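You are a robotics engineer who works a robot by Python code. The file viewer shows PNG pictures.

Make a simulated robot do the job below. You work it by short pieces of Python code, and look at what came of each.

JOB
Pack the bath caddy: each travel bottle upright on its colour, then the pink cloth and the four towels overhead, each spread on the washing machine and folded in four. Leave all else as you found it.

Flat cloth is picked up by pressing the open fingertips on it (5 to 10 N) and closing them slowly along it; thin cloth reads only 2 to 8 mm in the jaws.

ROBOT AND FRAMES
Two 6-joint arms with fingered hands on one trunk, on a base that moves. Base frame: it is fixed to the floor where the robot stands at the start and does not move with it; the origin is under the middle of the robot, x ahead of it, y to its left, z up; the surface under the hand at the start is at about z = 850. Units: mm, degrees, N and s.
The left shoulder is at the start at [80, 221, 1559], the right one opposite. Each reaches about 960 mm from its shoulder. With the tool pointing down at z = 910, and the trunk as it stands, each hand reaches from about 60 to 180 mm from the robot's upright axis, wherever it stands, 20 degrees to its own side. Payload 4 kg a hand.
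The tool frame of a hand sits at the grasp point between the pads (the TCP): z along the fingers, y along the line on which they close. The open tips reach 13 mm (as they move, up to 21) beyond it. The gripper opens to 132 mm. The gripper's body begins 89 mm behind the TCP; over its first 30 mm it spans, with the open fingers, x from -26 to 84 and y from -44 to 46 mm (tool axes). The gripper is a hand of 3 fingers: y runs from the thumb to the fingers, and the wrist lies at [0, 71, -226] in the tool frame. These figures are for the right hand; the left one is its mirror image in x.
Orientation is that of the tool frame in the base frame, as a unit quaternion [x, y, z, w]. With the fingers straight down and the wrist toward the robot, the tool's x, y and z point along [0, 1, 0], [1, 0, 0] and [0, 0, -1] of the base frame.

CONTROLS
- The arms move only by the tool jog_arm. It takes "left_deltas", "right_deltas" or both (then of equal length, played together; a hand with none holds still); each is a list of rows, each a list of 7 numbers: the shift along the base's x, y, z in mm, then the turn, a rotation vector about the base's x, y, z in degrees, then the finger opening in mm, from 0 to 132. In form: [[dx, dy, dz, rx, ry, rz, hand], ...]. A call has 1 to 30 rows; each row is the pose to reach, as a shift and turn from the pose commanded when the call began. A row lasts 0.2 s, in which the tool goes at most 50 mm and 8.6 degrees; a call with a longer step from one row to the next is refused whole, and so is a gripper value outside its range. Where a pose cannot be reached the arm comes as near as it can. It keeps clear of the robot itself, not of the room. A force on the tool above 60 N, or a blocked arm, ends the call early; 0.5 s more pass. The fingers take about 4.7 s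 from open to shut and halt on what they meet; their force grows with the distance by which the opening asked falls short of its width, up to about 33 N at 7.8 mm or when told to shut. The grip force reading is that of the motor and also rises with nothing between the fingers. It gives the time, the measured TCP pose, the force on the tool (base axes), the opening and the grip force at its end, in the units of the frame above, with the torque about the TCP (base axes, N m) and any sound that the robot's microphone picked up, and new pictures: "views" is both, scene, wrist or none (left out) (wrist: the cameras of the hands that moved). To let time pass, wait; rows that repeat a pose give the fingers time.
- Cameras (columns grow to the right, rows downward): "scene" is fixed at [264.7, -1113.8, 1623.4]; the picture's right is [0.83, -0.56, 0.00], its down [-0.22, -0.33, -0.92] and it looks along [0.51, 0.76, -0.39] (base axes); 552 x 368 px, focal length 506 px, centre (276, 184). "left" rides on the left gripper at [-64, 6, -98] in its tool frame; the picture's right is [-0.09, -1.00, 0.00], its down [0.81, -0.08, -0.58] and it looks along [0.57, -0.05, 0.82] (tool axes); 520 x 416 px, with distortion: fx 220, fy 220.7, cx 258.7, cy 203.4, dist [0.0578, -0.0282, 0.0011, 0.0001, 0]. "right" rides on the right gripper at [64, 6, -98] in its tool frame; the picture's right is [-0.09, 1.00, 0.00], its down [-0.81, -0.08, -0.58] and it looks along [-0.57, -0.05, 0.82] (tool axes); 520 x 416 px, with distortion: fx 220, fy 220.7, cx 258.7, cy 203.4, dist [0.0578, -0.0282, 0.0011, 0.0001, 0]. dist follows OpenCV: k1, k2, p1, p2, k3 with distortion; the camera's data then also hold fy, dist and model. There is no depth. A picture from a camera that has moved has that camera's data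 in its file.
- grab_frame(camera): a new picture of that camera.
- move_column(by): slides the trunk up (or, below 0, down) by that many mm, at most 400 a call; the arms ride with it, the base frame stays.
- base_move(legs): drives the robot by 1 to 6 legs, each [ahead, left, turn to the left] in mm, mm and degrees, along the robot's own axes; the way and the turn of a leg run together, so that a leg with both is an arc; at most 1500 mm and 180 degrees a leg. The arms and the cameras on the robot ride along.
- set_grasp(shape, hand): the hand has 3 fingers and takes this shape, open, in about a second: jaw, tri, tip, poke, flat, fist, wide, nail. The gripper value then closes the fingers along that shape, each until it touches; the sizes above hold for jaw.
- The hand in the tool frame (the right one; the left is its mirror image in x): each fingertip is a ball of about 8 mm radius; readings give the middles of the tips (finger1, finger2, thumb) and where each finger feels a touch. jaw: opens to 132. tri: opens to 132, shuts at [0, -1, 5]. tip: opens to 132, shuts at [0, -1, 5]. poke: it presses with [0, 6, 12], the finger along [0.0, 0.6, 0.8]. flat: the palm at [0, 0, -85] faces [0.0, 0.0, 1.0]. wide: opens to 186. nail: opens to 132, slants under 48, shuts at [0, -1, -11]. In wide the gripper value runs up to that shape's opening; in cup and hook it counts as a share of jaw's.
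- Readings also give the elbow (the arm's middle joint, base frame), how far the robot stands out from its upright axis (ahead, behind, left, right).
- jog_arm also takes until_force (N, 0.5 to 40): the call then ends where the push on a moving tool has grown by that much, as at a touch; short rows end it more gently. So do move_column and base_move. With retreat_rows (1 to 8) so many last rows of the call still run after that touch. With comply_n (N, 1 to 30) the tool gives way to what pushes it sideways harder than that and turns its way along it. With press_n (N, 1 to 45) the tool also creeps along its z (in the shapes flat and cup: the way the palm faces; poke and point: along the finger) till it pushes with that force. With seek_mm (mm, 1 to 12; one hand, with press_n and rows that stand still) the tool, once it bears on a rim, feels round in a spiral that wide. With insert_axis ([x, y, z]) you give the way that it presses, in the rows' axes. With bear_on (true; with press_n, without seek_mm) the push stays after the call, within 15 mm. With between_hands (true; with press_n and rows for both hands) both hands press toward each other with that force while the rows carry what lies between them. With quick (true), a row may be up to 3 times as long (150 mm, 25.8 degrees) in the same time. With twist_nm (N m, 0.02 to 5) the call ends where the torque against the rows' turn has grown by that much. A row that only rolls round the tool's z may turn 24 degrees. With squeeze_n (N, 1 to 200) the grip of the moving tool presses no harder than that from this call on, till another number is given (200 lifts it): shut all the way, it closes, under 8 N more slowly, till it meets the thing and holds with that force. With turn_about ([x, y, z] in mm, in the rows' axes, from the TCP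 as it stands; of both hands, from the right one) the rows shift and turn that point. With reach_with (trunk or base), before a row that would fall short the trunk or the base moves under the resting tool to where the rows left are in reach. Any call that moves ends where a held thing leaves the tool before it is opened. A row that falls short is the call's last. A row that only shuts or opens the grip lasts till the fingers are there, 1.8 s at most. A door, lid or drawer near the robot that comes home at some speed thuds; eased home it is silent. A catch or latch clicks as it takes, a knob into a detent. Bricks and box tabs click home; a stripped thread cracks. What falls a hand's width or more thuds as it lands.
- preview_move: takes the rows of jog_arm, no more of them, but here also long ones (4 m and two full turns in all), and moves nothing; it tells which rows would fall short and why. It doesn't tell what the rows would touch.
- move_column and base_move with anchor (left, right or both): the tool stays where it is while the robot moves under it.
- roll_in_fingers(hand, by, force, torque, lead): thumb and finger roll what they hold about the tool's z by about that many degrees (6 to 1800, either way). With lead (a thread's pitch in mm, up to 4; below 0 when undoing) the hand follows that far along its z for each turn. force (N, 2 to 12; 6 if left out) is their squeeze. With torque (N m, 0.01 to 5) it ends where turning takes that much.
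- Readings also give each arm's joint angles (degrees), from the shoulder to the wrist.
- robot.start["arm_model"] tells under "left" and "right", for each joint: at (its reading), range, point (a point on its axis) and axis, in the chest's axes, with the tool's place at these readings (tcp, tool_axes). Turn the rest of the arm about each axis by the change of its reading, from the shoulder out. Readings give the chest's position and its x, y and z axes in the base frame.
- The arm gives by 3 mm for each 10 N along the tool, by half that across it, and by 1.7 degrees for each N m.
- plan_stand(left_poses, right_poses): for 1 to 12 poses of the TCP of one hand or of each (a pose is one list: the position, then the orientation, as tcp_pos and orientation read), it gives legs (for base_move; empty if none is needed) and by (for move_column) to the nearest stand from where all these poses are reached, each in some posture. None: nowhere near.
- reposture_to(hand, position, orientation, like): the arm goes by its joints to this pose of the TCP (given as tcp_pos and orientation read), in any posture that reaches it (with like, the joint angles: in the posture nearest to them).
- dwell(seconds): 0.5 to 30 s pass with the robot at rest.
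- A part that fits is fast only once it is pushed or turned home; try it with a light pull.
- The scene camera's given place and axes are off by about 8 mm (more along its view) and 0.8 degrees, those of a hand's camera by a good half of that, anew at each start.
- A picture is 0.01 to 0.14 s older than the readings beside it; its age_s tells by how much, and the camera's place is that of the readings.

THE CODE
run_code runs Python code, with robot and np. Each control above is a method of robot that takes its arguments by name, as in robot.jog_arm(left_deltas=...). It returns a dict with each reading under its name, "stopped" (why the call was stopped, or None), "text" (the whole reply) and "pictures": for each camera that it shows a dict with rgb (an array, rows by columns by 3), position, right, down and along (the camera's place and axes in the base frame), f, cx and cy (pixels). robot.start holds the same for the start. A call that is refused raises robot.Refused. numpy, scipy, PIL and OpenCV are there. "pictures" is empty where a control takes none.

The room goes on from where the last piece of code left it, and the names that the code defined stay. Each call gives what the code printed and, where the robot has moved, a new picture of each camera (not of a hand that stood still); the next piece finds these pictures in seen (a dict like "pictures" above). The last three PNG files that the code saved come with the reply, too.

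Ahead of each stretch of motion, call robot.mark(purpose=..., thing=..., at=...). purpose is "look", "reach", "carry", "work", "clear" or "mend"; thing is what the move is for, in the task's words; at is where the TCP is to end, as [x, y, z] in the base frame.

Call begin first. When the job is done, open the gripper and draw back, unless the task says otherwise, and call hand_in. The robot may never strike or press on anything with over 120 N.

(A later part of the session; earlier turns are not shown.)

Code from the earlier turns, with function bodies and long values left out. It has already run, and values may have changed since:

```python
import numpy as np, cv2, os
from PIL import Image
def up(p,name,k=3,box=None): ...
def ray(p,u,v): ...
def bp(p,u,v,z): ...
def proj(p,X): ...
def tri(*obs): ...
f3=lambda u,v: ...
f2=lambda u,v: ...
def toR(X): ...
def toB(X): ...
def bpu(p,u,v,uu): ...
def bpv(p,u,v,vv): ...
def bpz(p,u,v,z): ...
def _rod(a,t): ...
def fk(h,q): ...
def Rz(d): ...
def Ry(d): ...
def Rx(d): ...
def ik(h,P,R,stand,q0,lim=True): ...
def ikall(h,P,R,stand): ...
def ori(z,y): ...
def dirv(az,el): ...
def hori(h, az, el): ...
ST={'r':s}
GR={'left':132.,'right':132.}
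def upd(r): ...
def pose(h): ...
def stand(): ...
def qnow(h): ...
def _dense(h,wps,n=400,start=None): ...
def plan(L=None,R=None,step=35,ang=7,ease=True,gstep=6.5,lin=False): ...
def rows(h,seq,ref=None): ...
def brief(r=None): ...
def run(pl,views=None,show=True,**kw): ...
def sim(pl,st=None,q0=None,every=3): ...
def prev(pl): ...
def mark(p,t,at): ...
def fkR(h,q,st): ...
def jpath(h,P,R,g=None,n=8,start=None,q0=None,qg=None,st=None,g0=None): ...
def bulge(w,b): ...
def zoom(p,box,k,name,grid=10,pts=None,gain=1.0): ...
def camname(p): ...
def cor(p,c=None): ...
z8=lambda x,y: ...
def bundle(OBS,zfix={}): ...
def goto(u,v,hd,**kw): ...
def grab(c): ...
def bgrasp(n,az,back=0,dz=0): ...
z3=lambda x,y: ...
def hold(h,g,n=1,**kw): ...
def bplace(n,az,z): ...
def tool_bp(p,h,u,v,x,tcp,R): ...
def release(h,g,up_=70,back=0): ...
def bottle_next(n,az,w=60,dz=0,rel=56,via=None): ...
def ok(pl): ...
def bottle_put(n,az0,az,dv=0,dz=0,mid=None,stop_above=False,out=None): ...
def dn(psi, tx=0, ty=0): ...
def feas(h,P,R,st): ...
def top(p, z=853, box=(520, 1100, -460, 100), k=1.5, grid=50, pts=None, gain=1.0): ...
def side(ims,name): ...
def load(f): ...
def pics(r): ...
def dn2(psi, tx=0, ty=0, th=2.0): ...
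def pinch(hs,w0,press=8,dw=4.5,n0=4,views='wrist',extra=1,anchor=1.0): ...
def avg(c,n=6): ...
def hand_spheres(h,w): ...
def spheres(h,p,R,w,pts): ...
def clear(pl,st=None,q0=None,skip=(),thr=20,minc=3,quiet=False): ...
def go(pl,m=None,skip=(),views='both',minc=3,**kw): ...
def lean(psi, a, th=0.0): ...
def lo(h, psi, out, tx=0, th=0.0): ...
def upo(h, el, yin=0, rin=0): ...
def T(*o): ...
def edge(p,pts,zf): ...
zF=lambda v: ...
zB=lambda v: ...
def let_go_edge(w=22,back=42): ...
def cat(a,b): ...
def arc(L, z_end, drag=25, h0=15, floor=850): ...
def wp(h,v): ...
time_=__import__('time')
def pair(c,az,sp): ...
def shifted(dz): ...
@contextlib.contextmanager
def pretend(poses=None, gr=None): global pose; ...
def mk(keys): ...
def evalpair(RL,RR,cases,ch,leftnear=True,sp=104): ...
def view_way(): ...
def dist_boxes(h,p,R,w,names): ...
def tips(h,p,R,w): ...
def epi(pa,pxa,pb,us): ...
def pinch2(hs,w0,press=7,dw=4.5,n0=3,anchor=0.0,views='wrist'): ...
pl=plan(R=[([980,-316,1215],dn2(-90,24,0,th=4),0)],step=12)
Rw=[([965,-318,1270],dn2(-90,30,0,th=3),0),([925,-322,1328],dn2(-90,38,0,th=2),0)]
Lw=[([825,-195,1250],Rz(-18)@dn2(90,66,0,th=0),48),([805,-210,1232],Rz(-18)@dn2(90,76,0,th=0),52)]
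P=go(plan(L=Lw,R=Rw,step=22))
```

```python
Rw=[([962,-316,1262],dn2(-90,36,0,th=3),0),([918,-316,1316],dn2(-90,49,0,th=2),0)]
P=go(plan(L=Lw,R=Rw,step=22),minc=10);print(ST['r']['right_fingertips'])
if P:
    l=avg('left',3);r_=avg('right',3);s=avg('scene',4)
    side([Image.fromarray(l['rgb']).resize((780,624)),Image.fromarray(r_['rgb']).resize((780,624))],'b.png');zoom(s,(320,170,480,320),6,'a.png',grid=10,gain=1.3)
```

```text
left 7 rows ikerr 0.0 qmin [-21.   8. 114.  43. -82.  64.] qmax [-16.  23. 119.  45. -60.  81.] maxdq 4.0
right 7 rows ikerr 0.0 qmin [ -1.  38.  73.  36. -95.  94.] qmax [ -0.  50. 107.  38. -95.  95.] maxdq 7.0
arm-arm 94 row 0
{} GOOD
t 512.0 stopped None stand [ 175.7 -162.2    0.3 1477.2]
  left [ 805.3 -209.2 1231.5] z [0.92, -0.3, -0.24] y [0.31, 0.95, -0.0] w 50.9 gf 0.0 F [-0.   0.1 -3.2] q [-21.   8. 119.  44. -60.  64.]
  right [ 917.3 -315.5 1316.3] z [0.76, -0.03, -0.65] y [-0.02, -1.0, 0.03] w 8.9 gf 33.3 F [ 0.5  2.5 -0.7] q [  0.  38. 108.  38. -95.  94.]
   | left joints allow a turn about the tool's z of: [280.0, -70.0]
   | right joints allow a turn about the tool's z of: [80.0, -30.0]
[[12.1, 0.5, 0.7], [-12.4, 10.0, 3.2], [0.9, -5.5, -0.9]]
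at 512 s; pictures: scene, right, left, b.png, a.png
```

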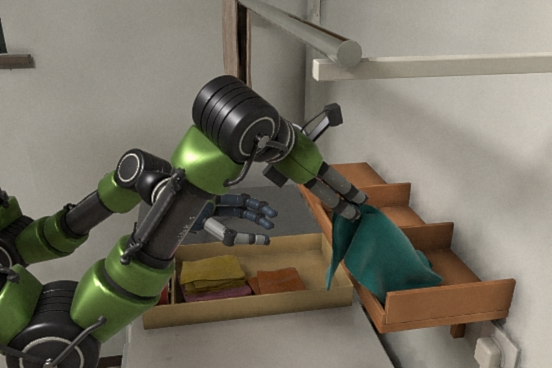

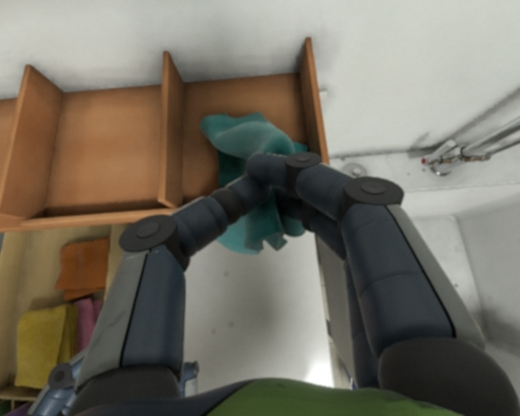

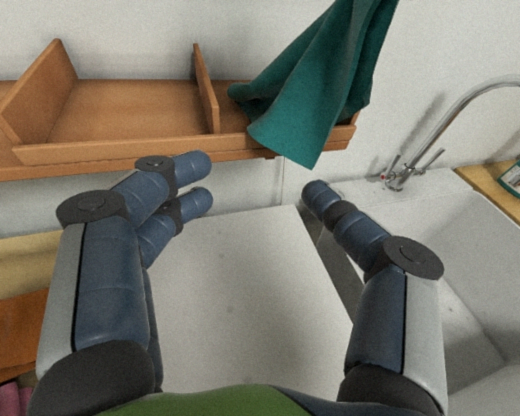

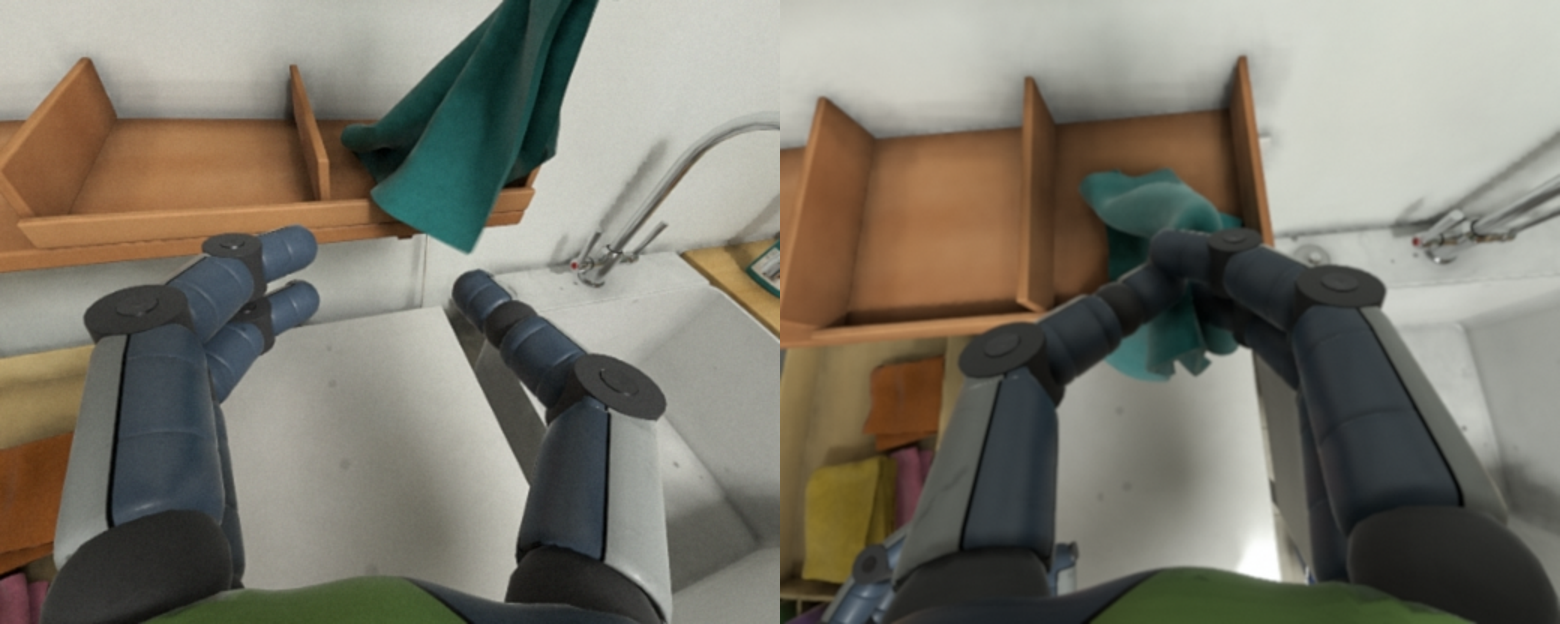

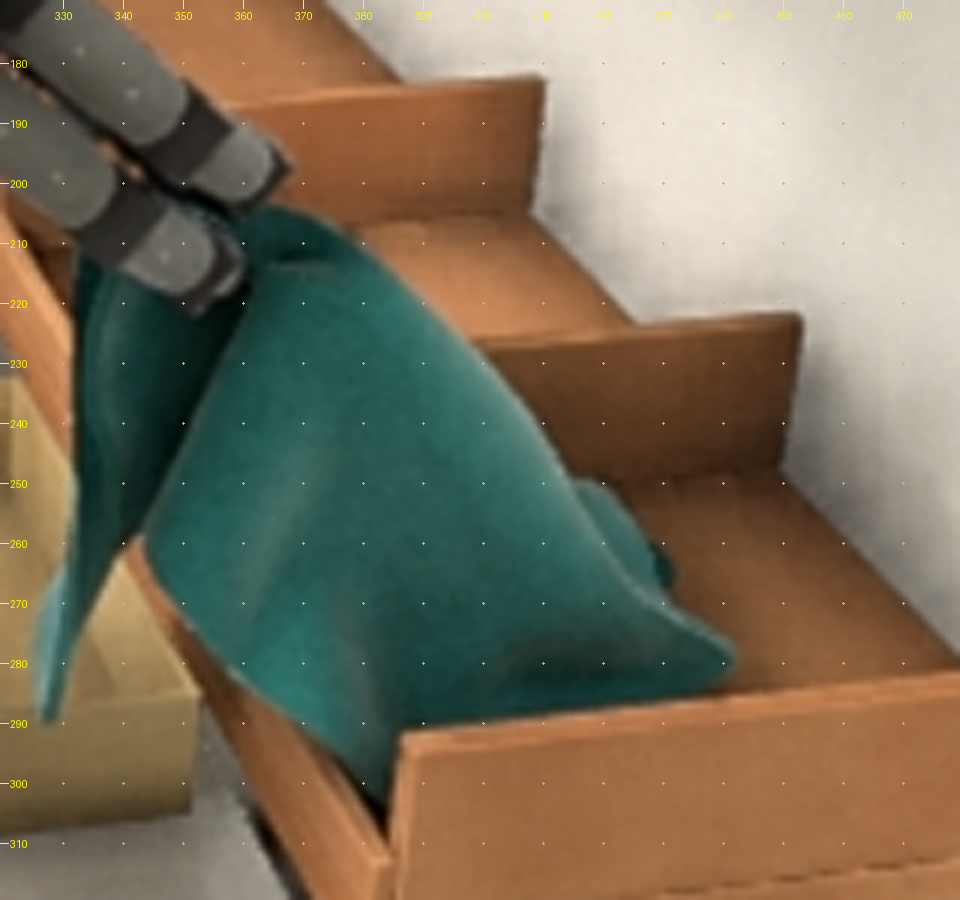

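```python
FL,e=T((l,314,169),(s,327.5,290));print(FL,e,proj(cor(r_),toB(FL)[None]))
for px in ((248,130),(280,152),(332,130)): print(px,epi(l,px,s,(885,900,915,930)))
G=FL+[3,8,22]
for nm,R in (('up40',upo('left',40,0)),('up30',upo('left',30,0)),('up40y',upo('left',40,15)),('yaw25',Rz(25)@dn2(90,85,0,th=0)),('mix',Rz(10)@upo('left',22,0)@Rz(-45))):
    q,e,_=ik('left',G,R,stand(),qnow('left'));print(nm,q.round(),round(e),R[:,1].round(2),R[:,2].round(2))
```

```text
[ 886.  -306.7 1167. ] [0.6, 0.6] [[259.4 253.2]]
(248, 130) [(885, [314.1, 233.7], [885.0, -227.0, 1221.0]), (900, [323.6, 239.3], [900.0, -232.0, 1212.0]), (915, [333.0, 245.0], [915.0, -236.0, 1202.0]), (930, [342.4, 250.5], [930.0, -241.0, 1193.0])]
(280, 152) [(885, [319.1, 258.3], [885.0, -261.0, 1195.0]), (900, [329.3, 266.4], [900.0, -268.0, 1183.0]), (915, [339.5, 274.6], [915.0, -276.0, 1171.0]), (930, [349.7, 282.7], [930.0, -284.0, 1159.0])]
(332, 130) [(885, [328.6, 264.6], [885.0, -310.0, 1215.0]), (900, [340.6, 274.0], [900.0, -322.0, 1204.0]), (915, [352.7, 283.5], [915.0, -334.0, 1194.0]), (930, [364.9, 293.1], [930.0, -347.0, 1184.0])]
up40 [-41.  28.  57. -96. -41.  98.] 0 [-0.6  0.   0.8] [0.8 0.  0.6]
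up30 [-42.  25.  68. -72. -44.  74.] 0 [-0.5  0.   0.9] [0.9 0.  0.5]
up40y [-36.  22.  67. -89. -24.  80.] 0 [-0.6  0.   0.8] [ 0.7 -0.3  0.6]
yaw25 [-44.  29.  74. -62. -33. 153.] 0 [-0.4  0.9  0. ] [ 0.9  0.4 -0.1]
mix [-41.  24.  72. -59. -28. 101.] 0 [-0.4  0.7  0.7] [0.9 0.2 0.4]
at 512 s; pictures: none, as the robot has not moved
```

```python
RG=upo('left',40,4)
Lw=[([815,-255,1195],Rz(-8)@upo('left',8,0)@Rz(-50),46),([850,-285,1163],upo('left',30,4)@Rz(-14),40),([885,-293,1163],RG,38),([890,-294,1194],RG,34)]
pl=plan(L=Lw,step=30,ang=8)
P=go(pl,('reach','teal towel',[890,-294,1194]))
if P and not ST['r']['stopped']:
    r=hold('left',0,n=2,views='both');brief(r);print(r['left_fingertips'],r['right_fingertips'])
```

```text
left 16 rows ikerr 0.0 qmin [-41.   6.  59. -96. -58.  46.] qmax [-22.  26. 118.  42. -31.  98.] maxdq 16.0
arm-arm 71 row 9
{} GOOD
t 516.8 stopped None stand [ 175.7 -162.2    0.3 1477.2]
  left [ 889.6 -295.2 1195. ] z [0.77, -0.08, 0.64] y [-0.64, 0.0, 0.77] w 35.5 gf 0.0 F [ 0.8 -1.5 -3.6] q [-40.  25.  63. -92. -36.  90.]
  right [ 917.1 -316.1 1316.2] z [0.76, -0.03, -0.65] y [-0.02, -1.0, 0.03] w 8.9 gf 33.2 F [ 0.8  2.3 -1. ] q [  0.  38. 108.  38. -95.  94.]
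   | left joints allow a turn about the tool's z of: [60.0, -30.0]
t 519.7 stopped None stand [ 175.7 -162.2    0.3 1477.2]
  left [ 889.1 -295.  1194.8] z [0.77, -0.08, 0.64] y [-0.64, 0.0, 0.77] w 0.0 gf 33.1 F [ 0.5 -1.5 -3.6] q [-40.  25.  63. -92. -36.  90.]
  right [ 917.1 -316.1 1316.1] z [0.76, -0.03, -0.65] y [-0.02, -1.0, 0.03] w 8.9 gf 32.8 F [ 0.6  2.1 -1.2] q [  0.  38. 108.  38. -95.  94.]
   | left joints allow a turn about the tool's z of: [60.0, -30.0]
[[-12.3, 4.4, 4.9], [11.9, 3.0, 6.2], [0.3, -8.1, 4.1]] [[12.1, 0.5, 0.7], [-12.4, 10.0, 3.2], [0.9, -5.5, -0.9]]
at 520 s; pictures: scene, left
```

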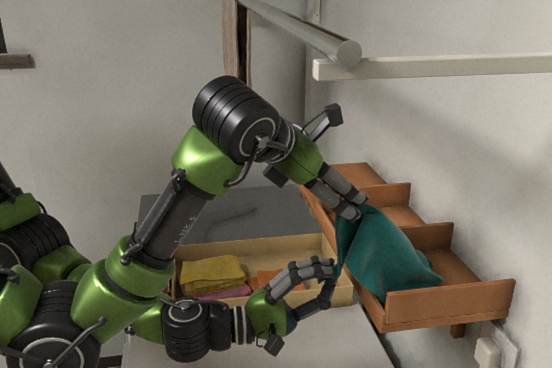

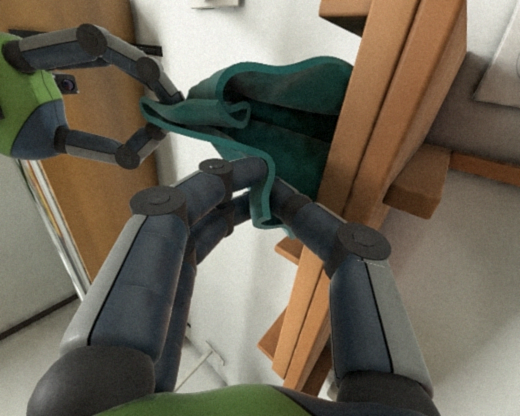

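```python
Lw=[([872,-225,1240],upo('left',22,16),0),([850,-188,1315],upo('left',4,26),0),([825,-190,1385],upo('left',-8,30),0)]
Rw=[([908,-318,1312],dn2(-90,53,0,th=0),0),([875,-312,1298],dn2(-90,60,0,th=0),0),([835,-272,1288],dn2(-90,68,0,th=0),0)]
pl=plan(L=Lw,R=Rw,step=26,ang=7)
print([round(np.linalg.norm(a[0]-b[0])) for a,b in zip(pl['left'],pl['right'])])
P=go(pl,('carry','teal towel',[825,-190,1385]),minc=8)
if P:
    print(ST['r']['left_fingertips'],ST['r']['right_fingertips'])
    l=avg('left',2);r_=avg('right',2);s=avg('scene',4)
    side([Image.fromarray(l['rgb']).resize((780,624)),Image.fromarray(r_['rgb']).resize((780,624))],'b.png');zoom(s,(240,110,440,330),4,'a.png',grid=10,gain=1.3)
```

```text
[125, 123, 123, 123, 123, 125, 127, 127, 125, 125, 127]
left 11 rows ikerr 0.0 qmin [ -38.   13.   70.  -81. -113.   -4.] qmax [-20.  33. 123.  11. -33.  78.] maxdq 25.0
right 11 rows ikerr 0.0 qmin [ -6.  15. 107.  35. -94.  83.] qmax [  1.  38. 128.  41. -76.  93.] maxdq 4.0
arm-arm 41 row 8
{} GOOD
t 522.9 stopped None stand [ 175.7 -162.2    0.3 1477.2]
  left [ 822.6 -191.  1380.7] z [0.85, -0.51, -0.13] y [0.15, -0.01, 0.99] w 0.0 gf 33.3 F [ -0.4  -6.3 -14.7] q [ -20.   33.  123.   11. -114.   -1.]
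  right [ 833.8 -269.8 1293.8] z [0.93, 0.0, -0.37] y [-0.0, -1.0, -0.01] w 8.6 gf 33.5 F [ 0.5  8.9 10.8] q [ -6.  15. 129.  35. -76.  84.]
   | left joints allow a turn about the tool's z of: [160.0, -170.0]
   | right joints allow a turn about the tool's z of: [70.0, -60.0]
[[-11.7, 3.3, 4.5], [12.3, 2.6, 6.0], [0.3, -8.1, 4.1]] [[12.1, 0.5, 0.7], [-11.7, 9.0, 3.8], [0.9, -5.5, -0.9]]
at 524 s; pictures: scene, right, left, b.png, a.png
```

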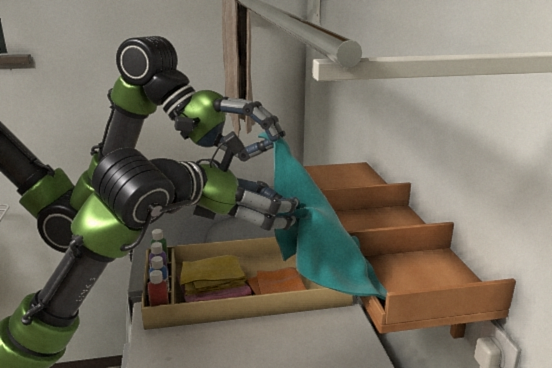

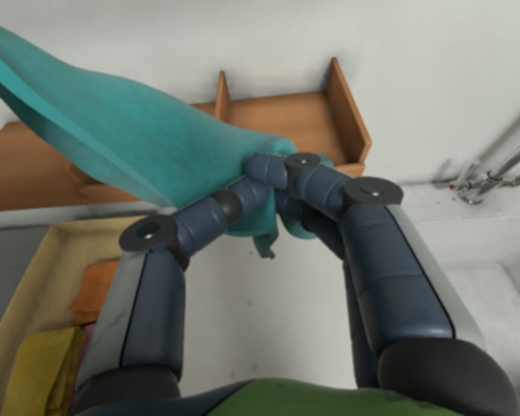

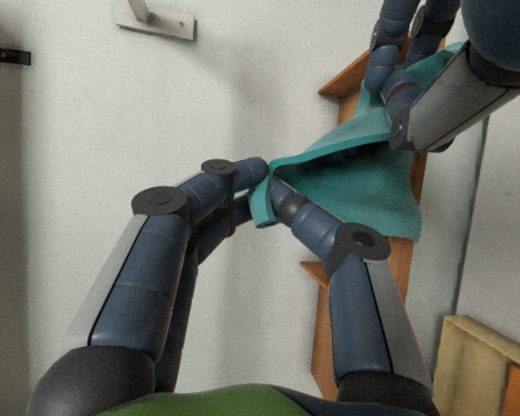

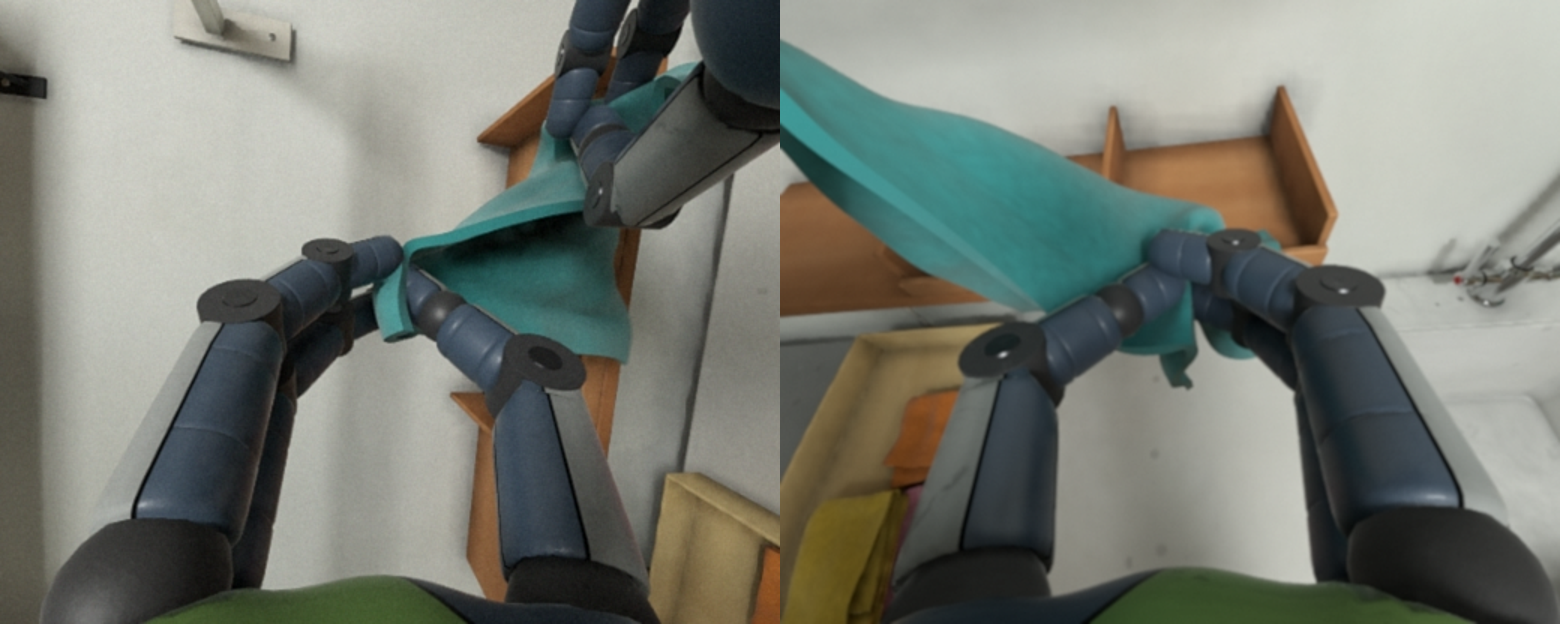

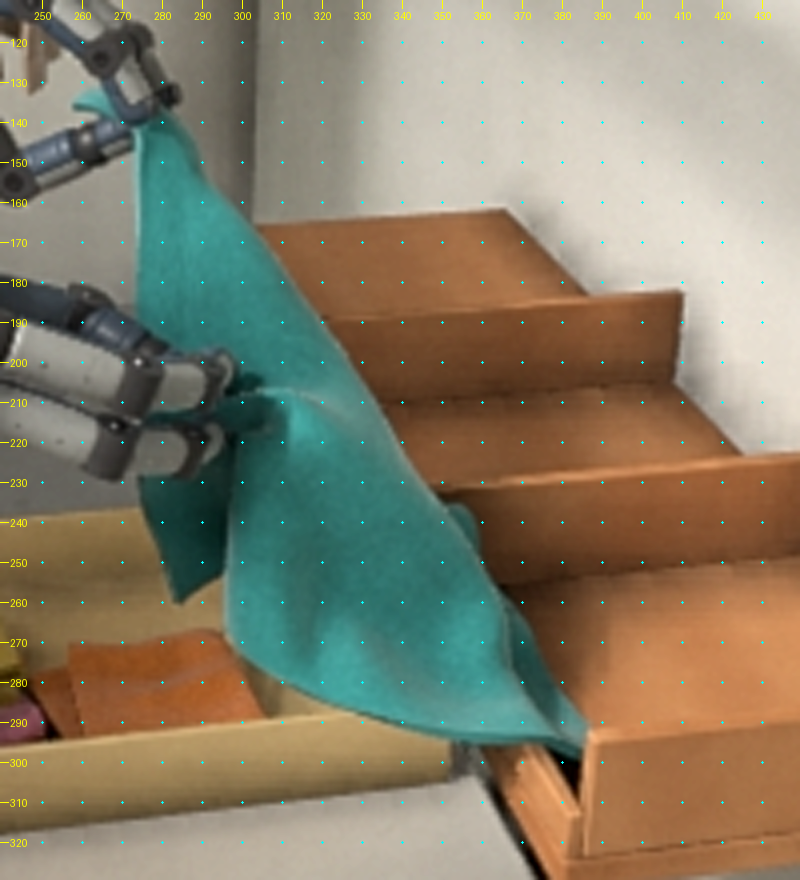

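```python
p,R=pose('right');GR['right']=9
Rw=[(p+[0,3,2],R,24),(p+[-22,0,-3],R,38),([770,-250,1240],dn2(-90,76,0,th=0),48),([755,-225,1205],dn2(-90,82,0,th=0),54)]
P=go(plan(R=Rw,step=26),('reach','teal towel',[830,-205,1195]))
if P:
    time_.sleep(2)
    l=avg('left',2);r_=avg('right',3);s=avg('scene',4)
    side([Image.fromarray(l['rgb']).resize((780,624)),Image.fromarray(r_['rgb']).resize((780,624))],'b.png');zoom(s,(240,110,440,330),4,'a.png',grid=10,gain=1.3)
```

```text
right 10 rows ikerr 0.0 qmin [-17. -10. 128.  34. -76.  65.] qmax [ -6.  15. 134.  35. -42.  84.] maxdq 9.0
arm-arm 36 row 3
{} GOOD
t 526.6 stopped None stand [ 175.7 -162.2    0.3 1477.2]
  left [ 825.2 -188.5 1384.8] z [0.86, -0.5, -0.12] y [0.14, -0.0, 0.99] w 0.0 gf 33.4 F [-0.3  0.3 -3.5] q [ -20.   33.  123.   10. -114.   -0.]
  right [ 756.4 -226.9 1198.9] z [0.99, -0.0, -0.15] y [-0.0, -1.0, 0.01] w 53.4 gf 0.1 F [0.  3.5 0.2] q [-17. -10. 129.  36. -42.  64.]
   | right joints allow a turn about the tool's z of: [40.0, -300.0]
at 529 s; pictures: scene, right, left, b.png, a.png
```

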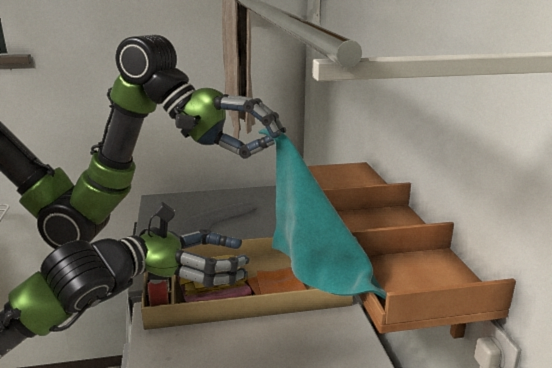

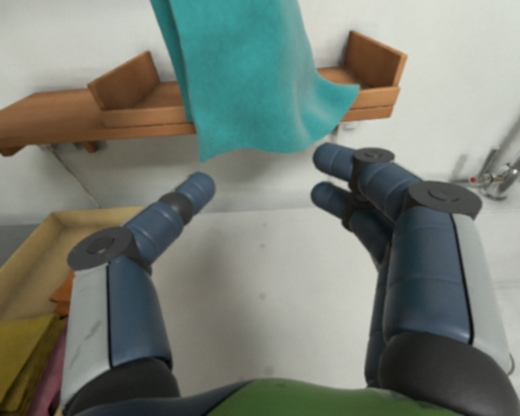

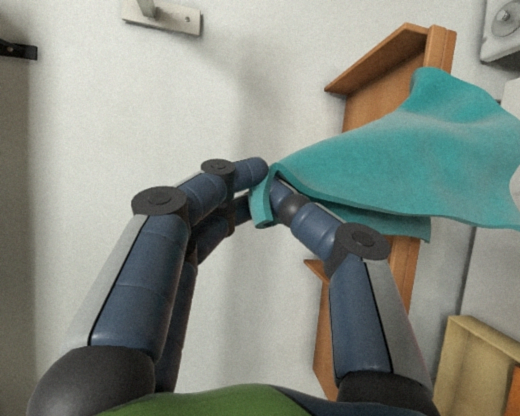

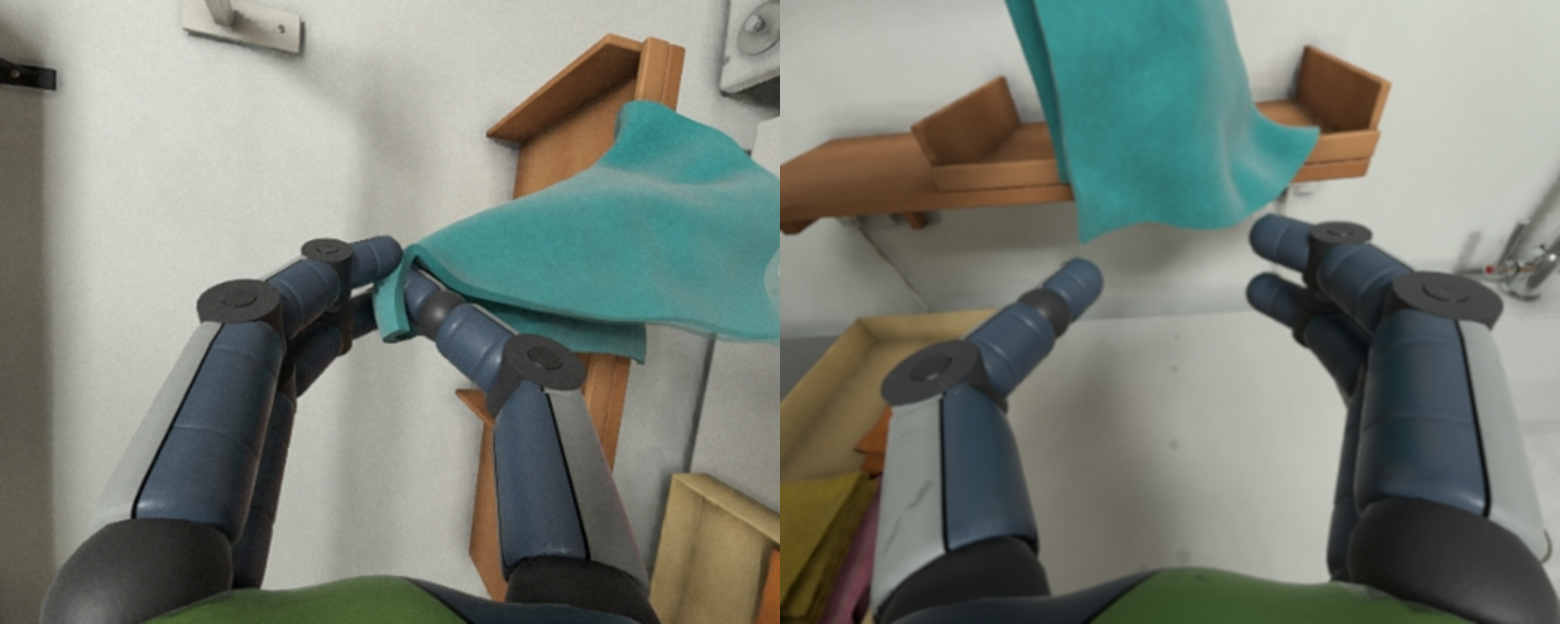

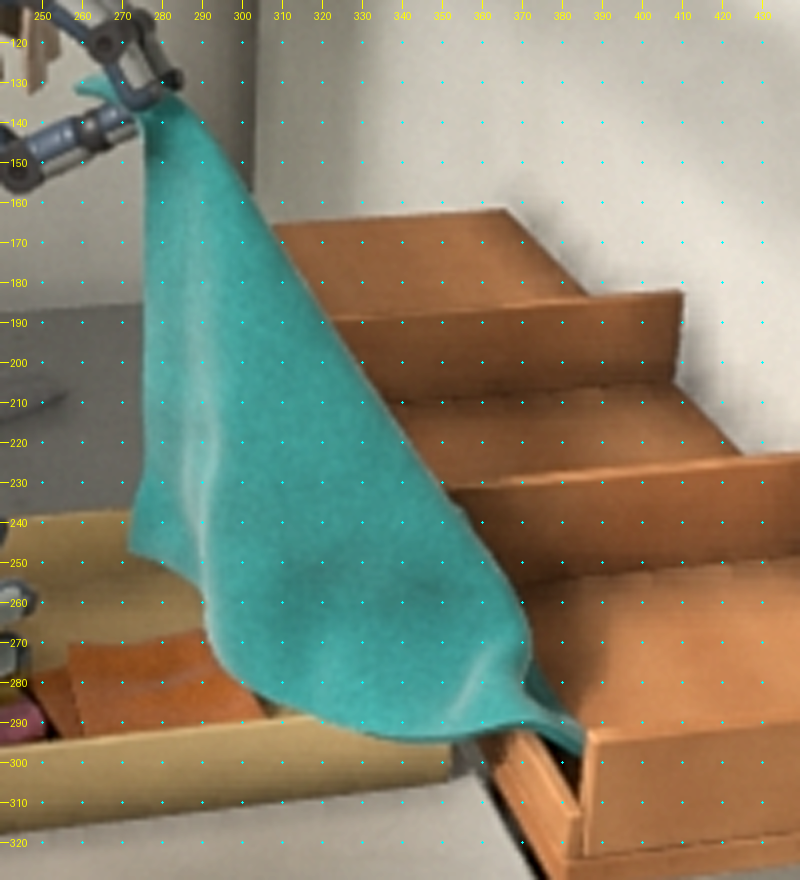

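```python
FR,e=T((r_,202,162),(s,271.5,247));print(FR,e)
for px in ((225,151),(250,148),(290,154)): print(px,epi(r_,px,s,(825,832,840,848,856)))
for px in ((196,120),(185,60)): print(px,epi(r_,px,s,(815,820,825,830)))
zoom(r_,(130,0,380,200),5,'a.png',grid=10,gain=1.2)
```

```text
[ 824.5 -177.2 1174.5] [0.1, 0.1]
(225, 151) [(825, [274.2, 248.9], [825.0, -198.0, 1183.0]), (832, [278.2, 250.1], [832.0, -197.0, 1179.0]), (840, [282.6, 251.5], [840.0, -195.0, 1174.0]), (848, [287.0, 252.8], [848.0, -194.0, 1170.0]), (856, [291.3, 254.2], [856.0, -192.0, 1165.0])]
(250, 148) [(825, [276.7, 254.8], [825.0, -219.0, 1184.0]), (832, [280.8, 256.3], [832.0, -219.0, 1180.0]), (840, [285.4, 258.0], [840.0, -218.0, 1175.0]), (848, [290.0, 259.6], [848.0, -217.0, 1171.0]), (856, [294.6, 261.3], [856.0, -217.0, 1166.0])]
(290, 154) [(825, [280.6, 270.1], [825.0, -252.0, 1175.0]), (832, [285.0, 272.3], [832.0, -253.0, 1171.0]), (840, [290.0, 274.7], [840.0, -254.0, 1166.0]), (848, [295.0, 277.1], [848.0, -255.0, 1161.0]), (856, [300.0, 279.5], [856.0, -256.0, 1156.0])]
(196, 120) [(815, [266.9, 229.4], [815.0, -185.0, 1214.0]), (820, [269.7, 229.8], [820.0, -184.0, 1212.0]), (825, [272.4, 230.1], [825.0, -182.0, 1210.0]), (830, [275.2, 230.5], [830.0, -181.0, 1208.0])]
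(185, 60) [(815, [267.2, 211.9], [815.0, -189.0, 1248.0]), (820, [270.0, 211.7], [820.0, -187.0, 1248.0]), (825, [272.9, 211.6], [825.0, -186.0, 1247.0]), (830, [275.7, 211.4], [830.0, -185.0, 1246.0])]
at 529 s; pictures: a.png
```

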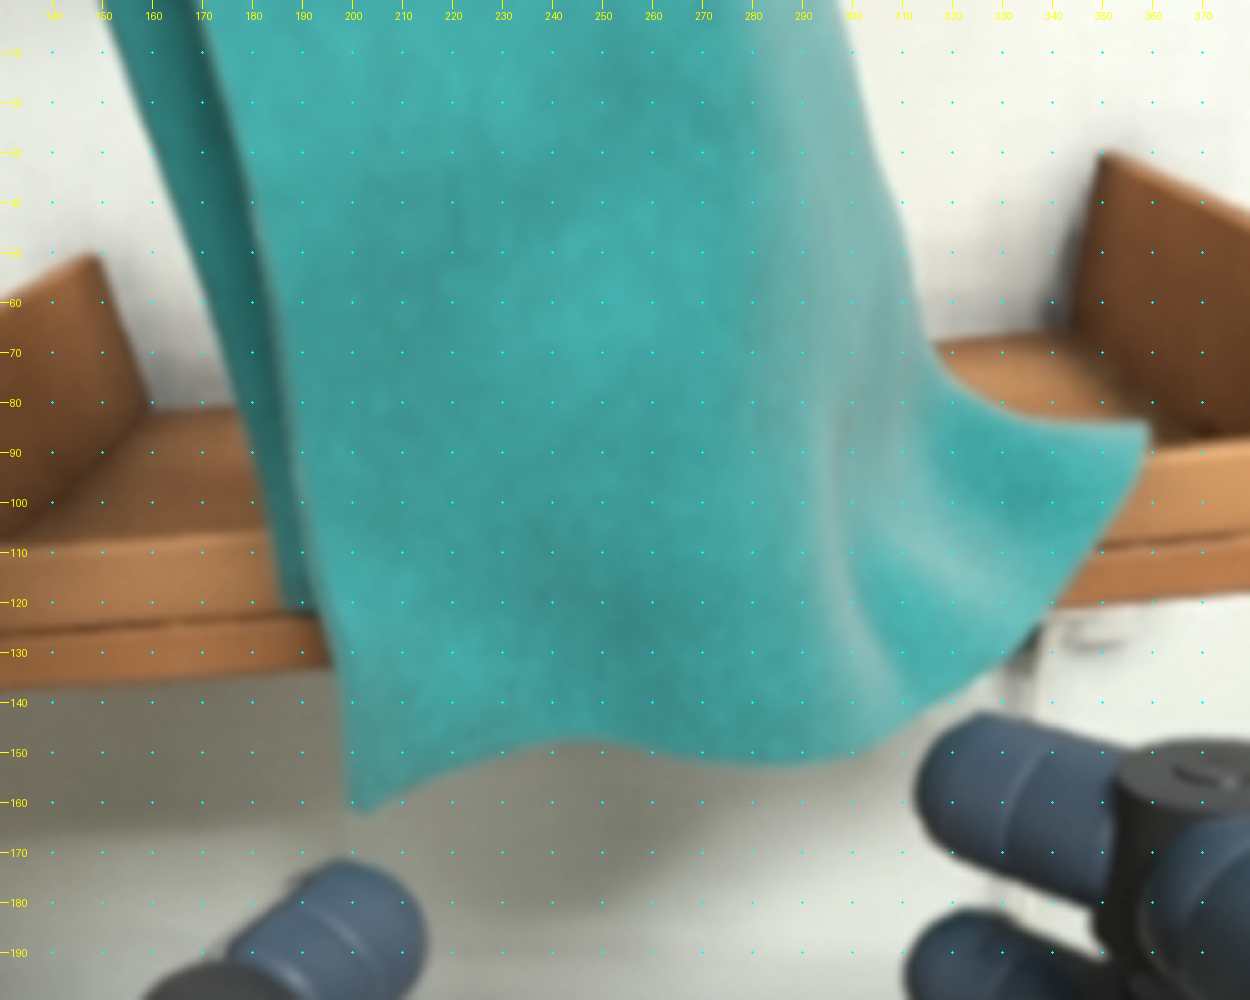

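```python
RG=Rz(-26)@dn2(-90,84,0,th=0)
Rw=[([775,-182,1197],Rz(-17)@dn2(-90,84,0,th=0),56),([802,-180,1196],RG,54),([838,-198,1196],RG,46)]
pl=plan(R=Rw,step=24)
P=go(pl,('reach','teal towel',[838,-198,1196]))
```

```text
right 7 rows ikerr 0.0 qmin [-36. -10. 107. -39. -38.  73.] qmax [-22.   7. 128.  25. -33. 129.] maxdq 23.0
arm-arm 31 row 4
{} GOOD
t 530.9 stopped None stand [ 175.7 -162.2    0.3 1477.2]
  left [ 824.7 -188.3 1385. ] z [0.86, -0.5, -0.12] y [0.14, -0.0, 0.99] w 0.0 gf 33.5 F [-0.   0.1 -3.5] q [ -20.   33.  123.   10. -114.   -0.]
  right [ 837.8 -197.7 1196.7] z [0.89, -0.44, -0.1] y [-0.44, -0.9, -0.0] w 45.6 gf 0.1 F [-0.3  4.  -0.9] q [-32.   7. 108. -33. -34. 123.]
   | right joints allow a turn about the tool's z of: [10.0, -320.0]
at 531 s; pictures: scene, right
```

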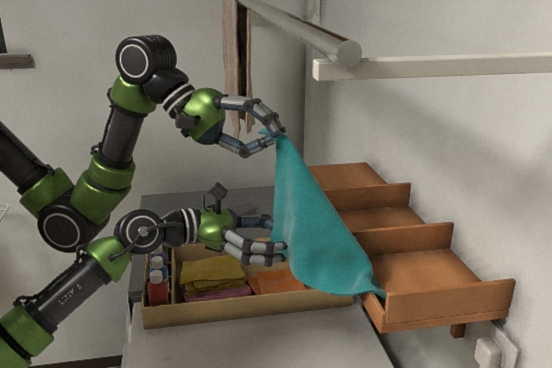

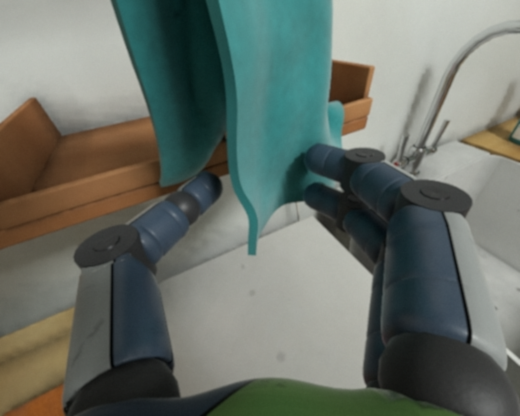

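```python
p,R=pose('right')
r=upd(robot.jog_arm(right_deltas=[[0,0,2,0,0,0,20],[0,0,2,0,0,0,0],[0,0,2,0,0,0,0]],squeeze_n=200));GR['right']=0;brief(r);print(r['right_fingertips'])
def rollR(el,yin,roll): return upo('right',el,yin)@Rz(roll)
print(rollR(-6,0,90)[:,1].round(2),rollR(-6,0,-90)[:,1].round(2))
```

```text
t 534.1 stopped None stand [ 175.7 -162.2    0.3 1477.2]
  left [ 824.9 -188.1 1384.9] z [0.86, -0.5, -0.12] y [0.14, -0.0, 0.99] w 0.0 gf 33.2 F [ 0.3  0.1 -3.8] q [ -20.   33.  123.   10. -114.   -0.]
  right [ 837.9 -197.5 1198.6] z [0.9, -0.43, -0.1] y [-0.44, -0.9, -0.0] w 0.0 gf 33.0 F [-0.3  3.4 -0.5] q [-32.   7. 108. -33. -34. 123.]
   | right joints allow a turn about the tool's z of: [10.0, -130.0]
[[12.6, 6.4, 6.2], [-12.4, 5.6, 5.1], [0.4, -4.6, 5.9]]
[ 0. -1.  0.] [0. 1. 0.]
at 534 s; pictures: scene, right
```

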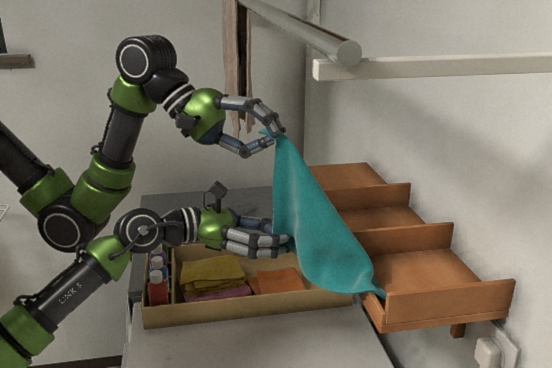

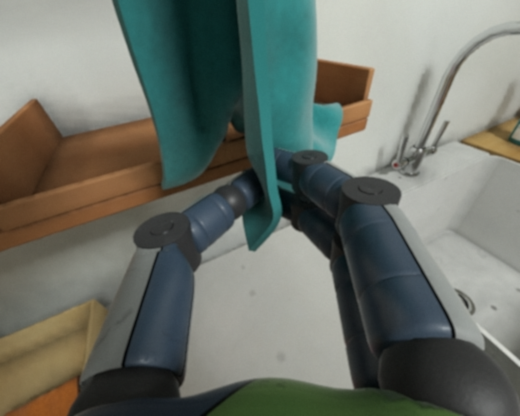

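```python
Lw=[([800,-135,1365],upo('left',-9,30),0),([755,-72,1290],upo('left',-14,32),0),([725,-52,1205],upo('left',-20,34),0),([770,-58,1130],upo('left',-24,34),0),([850,-62,1105],upo('left',-26,34),0)]
Rw=[([805,-215,1200],rollR(-8,-14,68),0),([757,-236,1205],rollR(-14,2,36),0),([725,-237,1195],rollR(-20,12,8),0),([770,-244,1130],rollR(-24,14,0),0),([850,-248,1105],rollR(-26,14,0),0)]
pl=plan(L=Lw,R=Rw,step=26)
print([round(np.linalg.norm(a[0]-b[0])) for a,b in zip(pl['left'],pl['right'])])
P=go(pl,('carry','teal towel',[600,-155,874]))
if P:
    time_.sleep(1.5)
    l=avg('left',2);r_=avg('right',2);s=avg('scene',3)
    side([Image.fromarray(l['rgb']).resize((780,624)),Image.fromarray(r_['rgb']).resize((780,624))],'b.png');zoom(s,(200,220,400,368),5,'a.png',grid=10,gain=1.2)
```

```text
[187, 186, 184, 183, 183, 183, 183, 184, 185, 185, 184, 184, 185, 185, 185, 186, 186, 186, 186, 186, 186, 186]
left 22 rows ikerr 5.6 qmin [ -19.    2.  102.   12. -116.  -20.] qmax [  2.  33. 136.  29. -98.  -1.] maxdq 5.0
right 22 rows ikerr 0.0 qmin [ -31.   -1.  108.  -27. -107.    1.] qmax [-10.  13. 138.  11. -36. 116.] maxdq 13.0
arm-arm 40 row 0
{} NOT CLEAR
NOT RUN
at 534 s; pictures: none, as the robot has not moved
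```

```python
Lw=[([800,-135,1365],upo('left',-5,27),0),([755,-72,1290],upo('left',-7,26),0),([725,-52,1205],upo('left',-12,28),0),([770,-58,1130],upo('left',-20,30),0),([850,-62,1105],upo('left',-26,32),0)]
pl=plan(L=Lw,R=Rw,step=26)
P=go(pl,('carry','teal towel',[600,-155,874]))
if P:
    time_.sleep(1.5)
    l=avg('left',2);r_=avg('right',2);s=avg('scene',3)
    side([Image.fromarray(l['rgb']).resize((780,624)),Image.fromarray(r_['rgb']).resize((780,624))],'b.png');zoom(s,(200,220,400,368),5,'a.png',grid=10,gain=1.2)
```

```text
left 22 rows ikerr 0.0 qmin [ -19.   -3.  103.   11. -114.  -18.] qmax [ -0.  32. 140.  24. -97.  -1.] maxdq 6.0
right 22 rows ikerr 0.0 qmin [ -31.   -1.  108.  -27. -107.    1.] qmax [-10.  13. 138.  11. -36. 116.] maxdq 13.0
arm-arm 39 row 1
{} GOOD
t 539.7 stopped None stand [ 175.7 -162.2    0.3 1477.2]
  left [ 850.6  -62.9 1104. ] z [0.76, -0.53, -0.37] y [0.43, 0.0, 0.9] w 0.0 gf 33.2 F [-0.4  0.2 -2.5] q [ -1.  15. 103.  24. -97. -18.]
  right [ 850.6 -248.2 1104.7] z [0.87, 0.24, -0.42] y [0.44, -0.0, 0.9] w 0.0 gf 33.0 F [0.4 2.4 0.6] q [-10.  13. 108.   7. -96.   1.]
   | left joints allow a turn about the tool's z of: [140.0, -200.0]
   | right joints allow a turn about the tool's z of: [170.0, -170.0]
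at 542 s; pictures: scene, right, left, b.png, a.png
```

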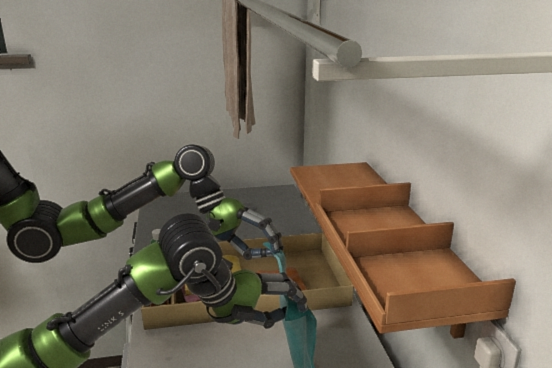

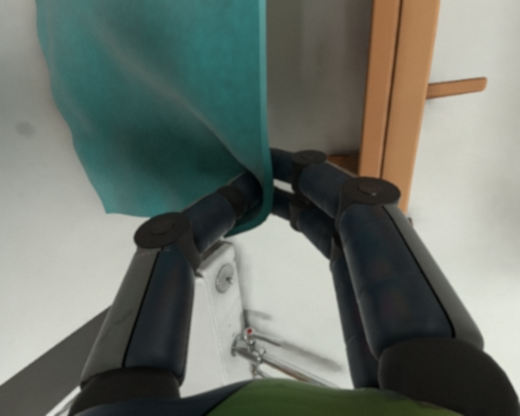

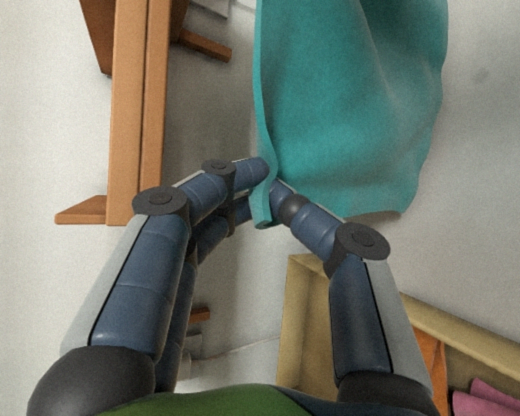

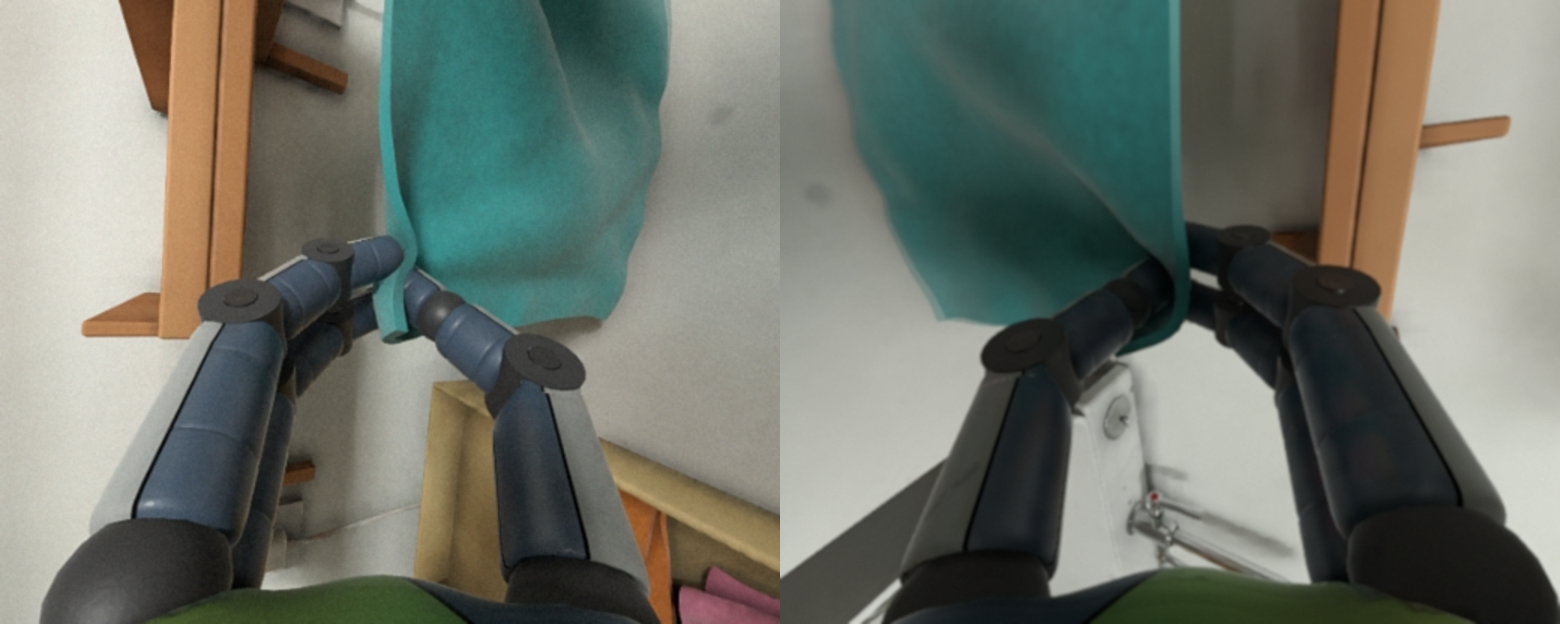

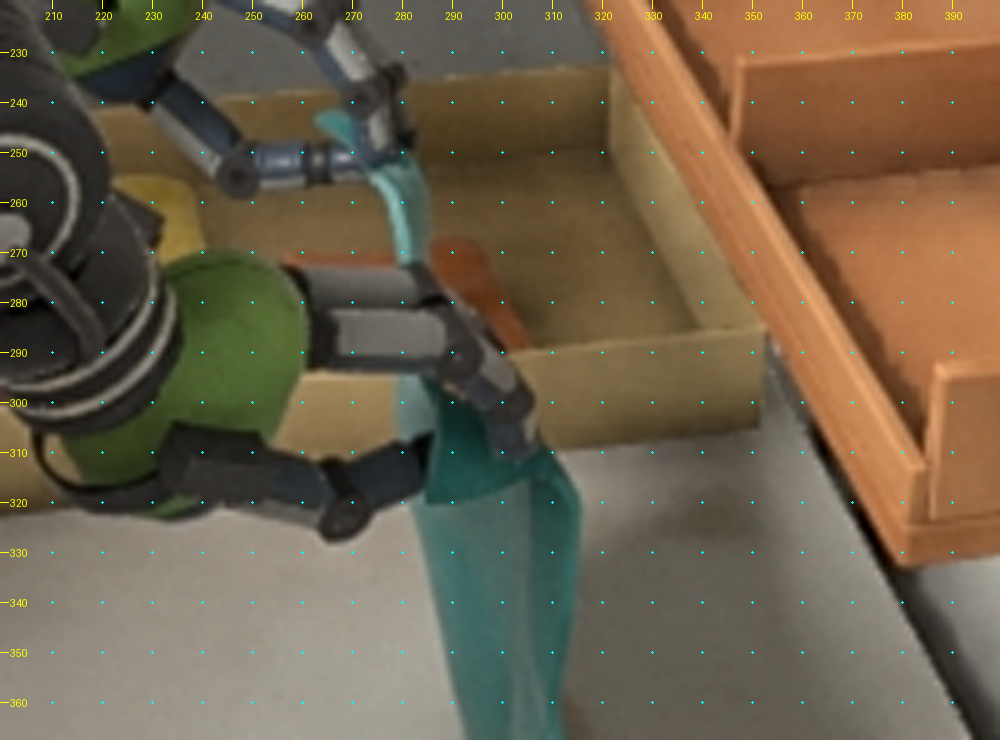

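```python
pts=arc(218,874,drag=28)[1:]
Lw=[];Rw=[]
for i,(d,z) in enumerate(pts):
    f=(i+1)/len(pts)
    Lw.append(([851-d,-62,z],upo('left',-26-24*f,32-10*f),0));Rw.append(([851-d,-248,z],upo('right',-26-24*f,14),0))
P=go(plan(L=Lw,R=Rw,step=26),('work','teal towel',[601,-155,874]))
```

```text
left 16 rows ikerr 0.0 qmin [  -8.  -17.  101.   17. -105.  -18.] qmax [ -1.  14. 120.  24. -91.  -6.] maxdq 4.0
right 16 rows ikerr 0.0 qmin [ -17.  -17.  105.    7. -104.    2.] qmax [-10.  13. 122.  11. -90.   9.] maxdq 4.0
arm-arm 77 row 15
{('left', 'wm'): (8, 'row', 15, 'sph', 10), ('right', 'wm'): (8, 'row', 15, 'sph', 10)} GOOD
t 546.9 stopped None stand [ 175.7 -162.2    0.3 1477.2]
  left [600.7 -62.1 874.5] z [0.6, -0.37, -0.71] y [0.77, -0.0, 0.64] w 0.0 gf 33.0 F [ 0.2  0.4 -0.4] q [ -9. -17. 109.  17. -91.  -5.]
  right [ 600.7 -248.6  873.8] z [0.63, 0.24, -0.74] y [0.76, 0.0, 0.65] w 0.0 gf 32.7 F [1.  2.  0.7] q [-16. -17. 110.  10. -90.   8.]
   | left joints allow a turn about the tool's z of: [160.0, -170.0]
   | right joints allow a turn about the tool's z of: [150.0, -180.0]
at 547 s; pictures: scene, right, left
```

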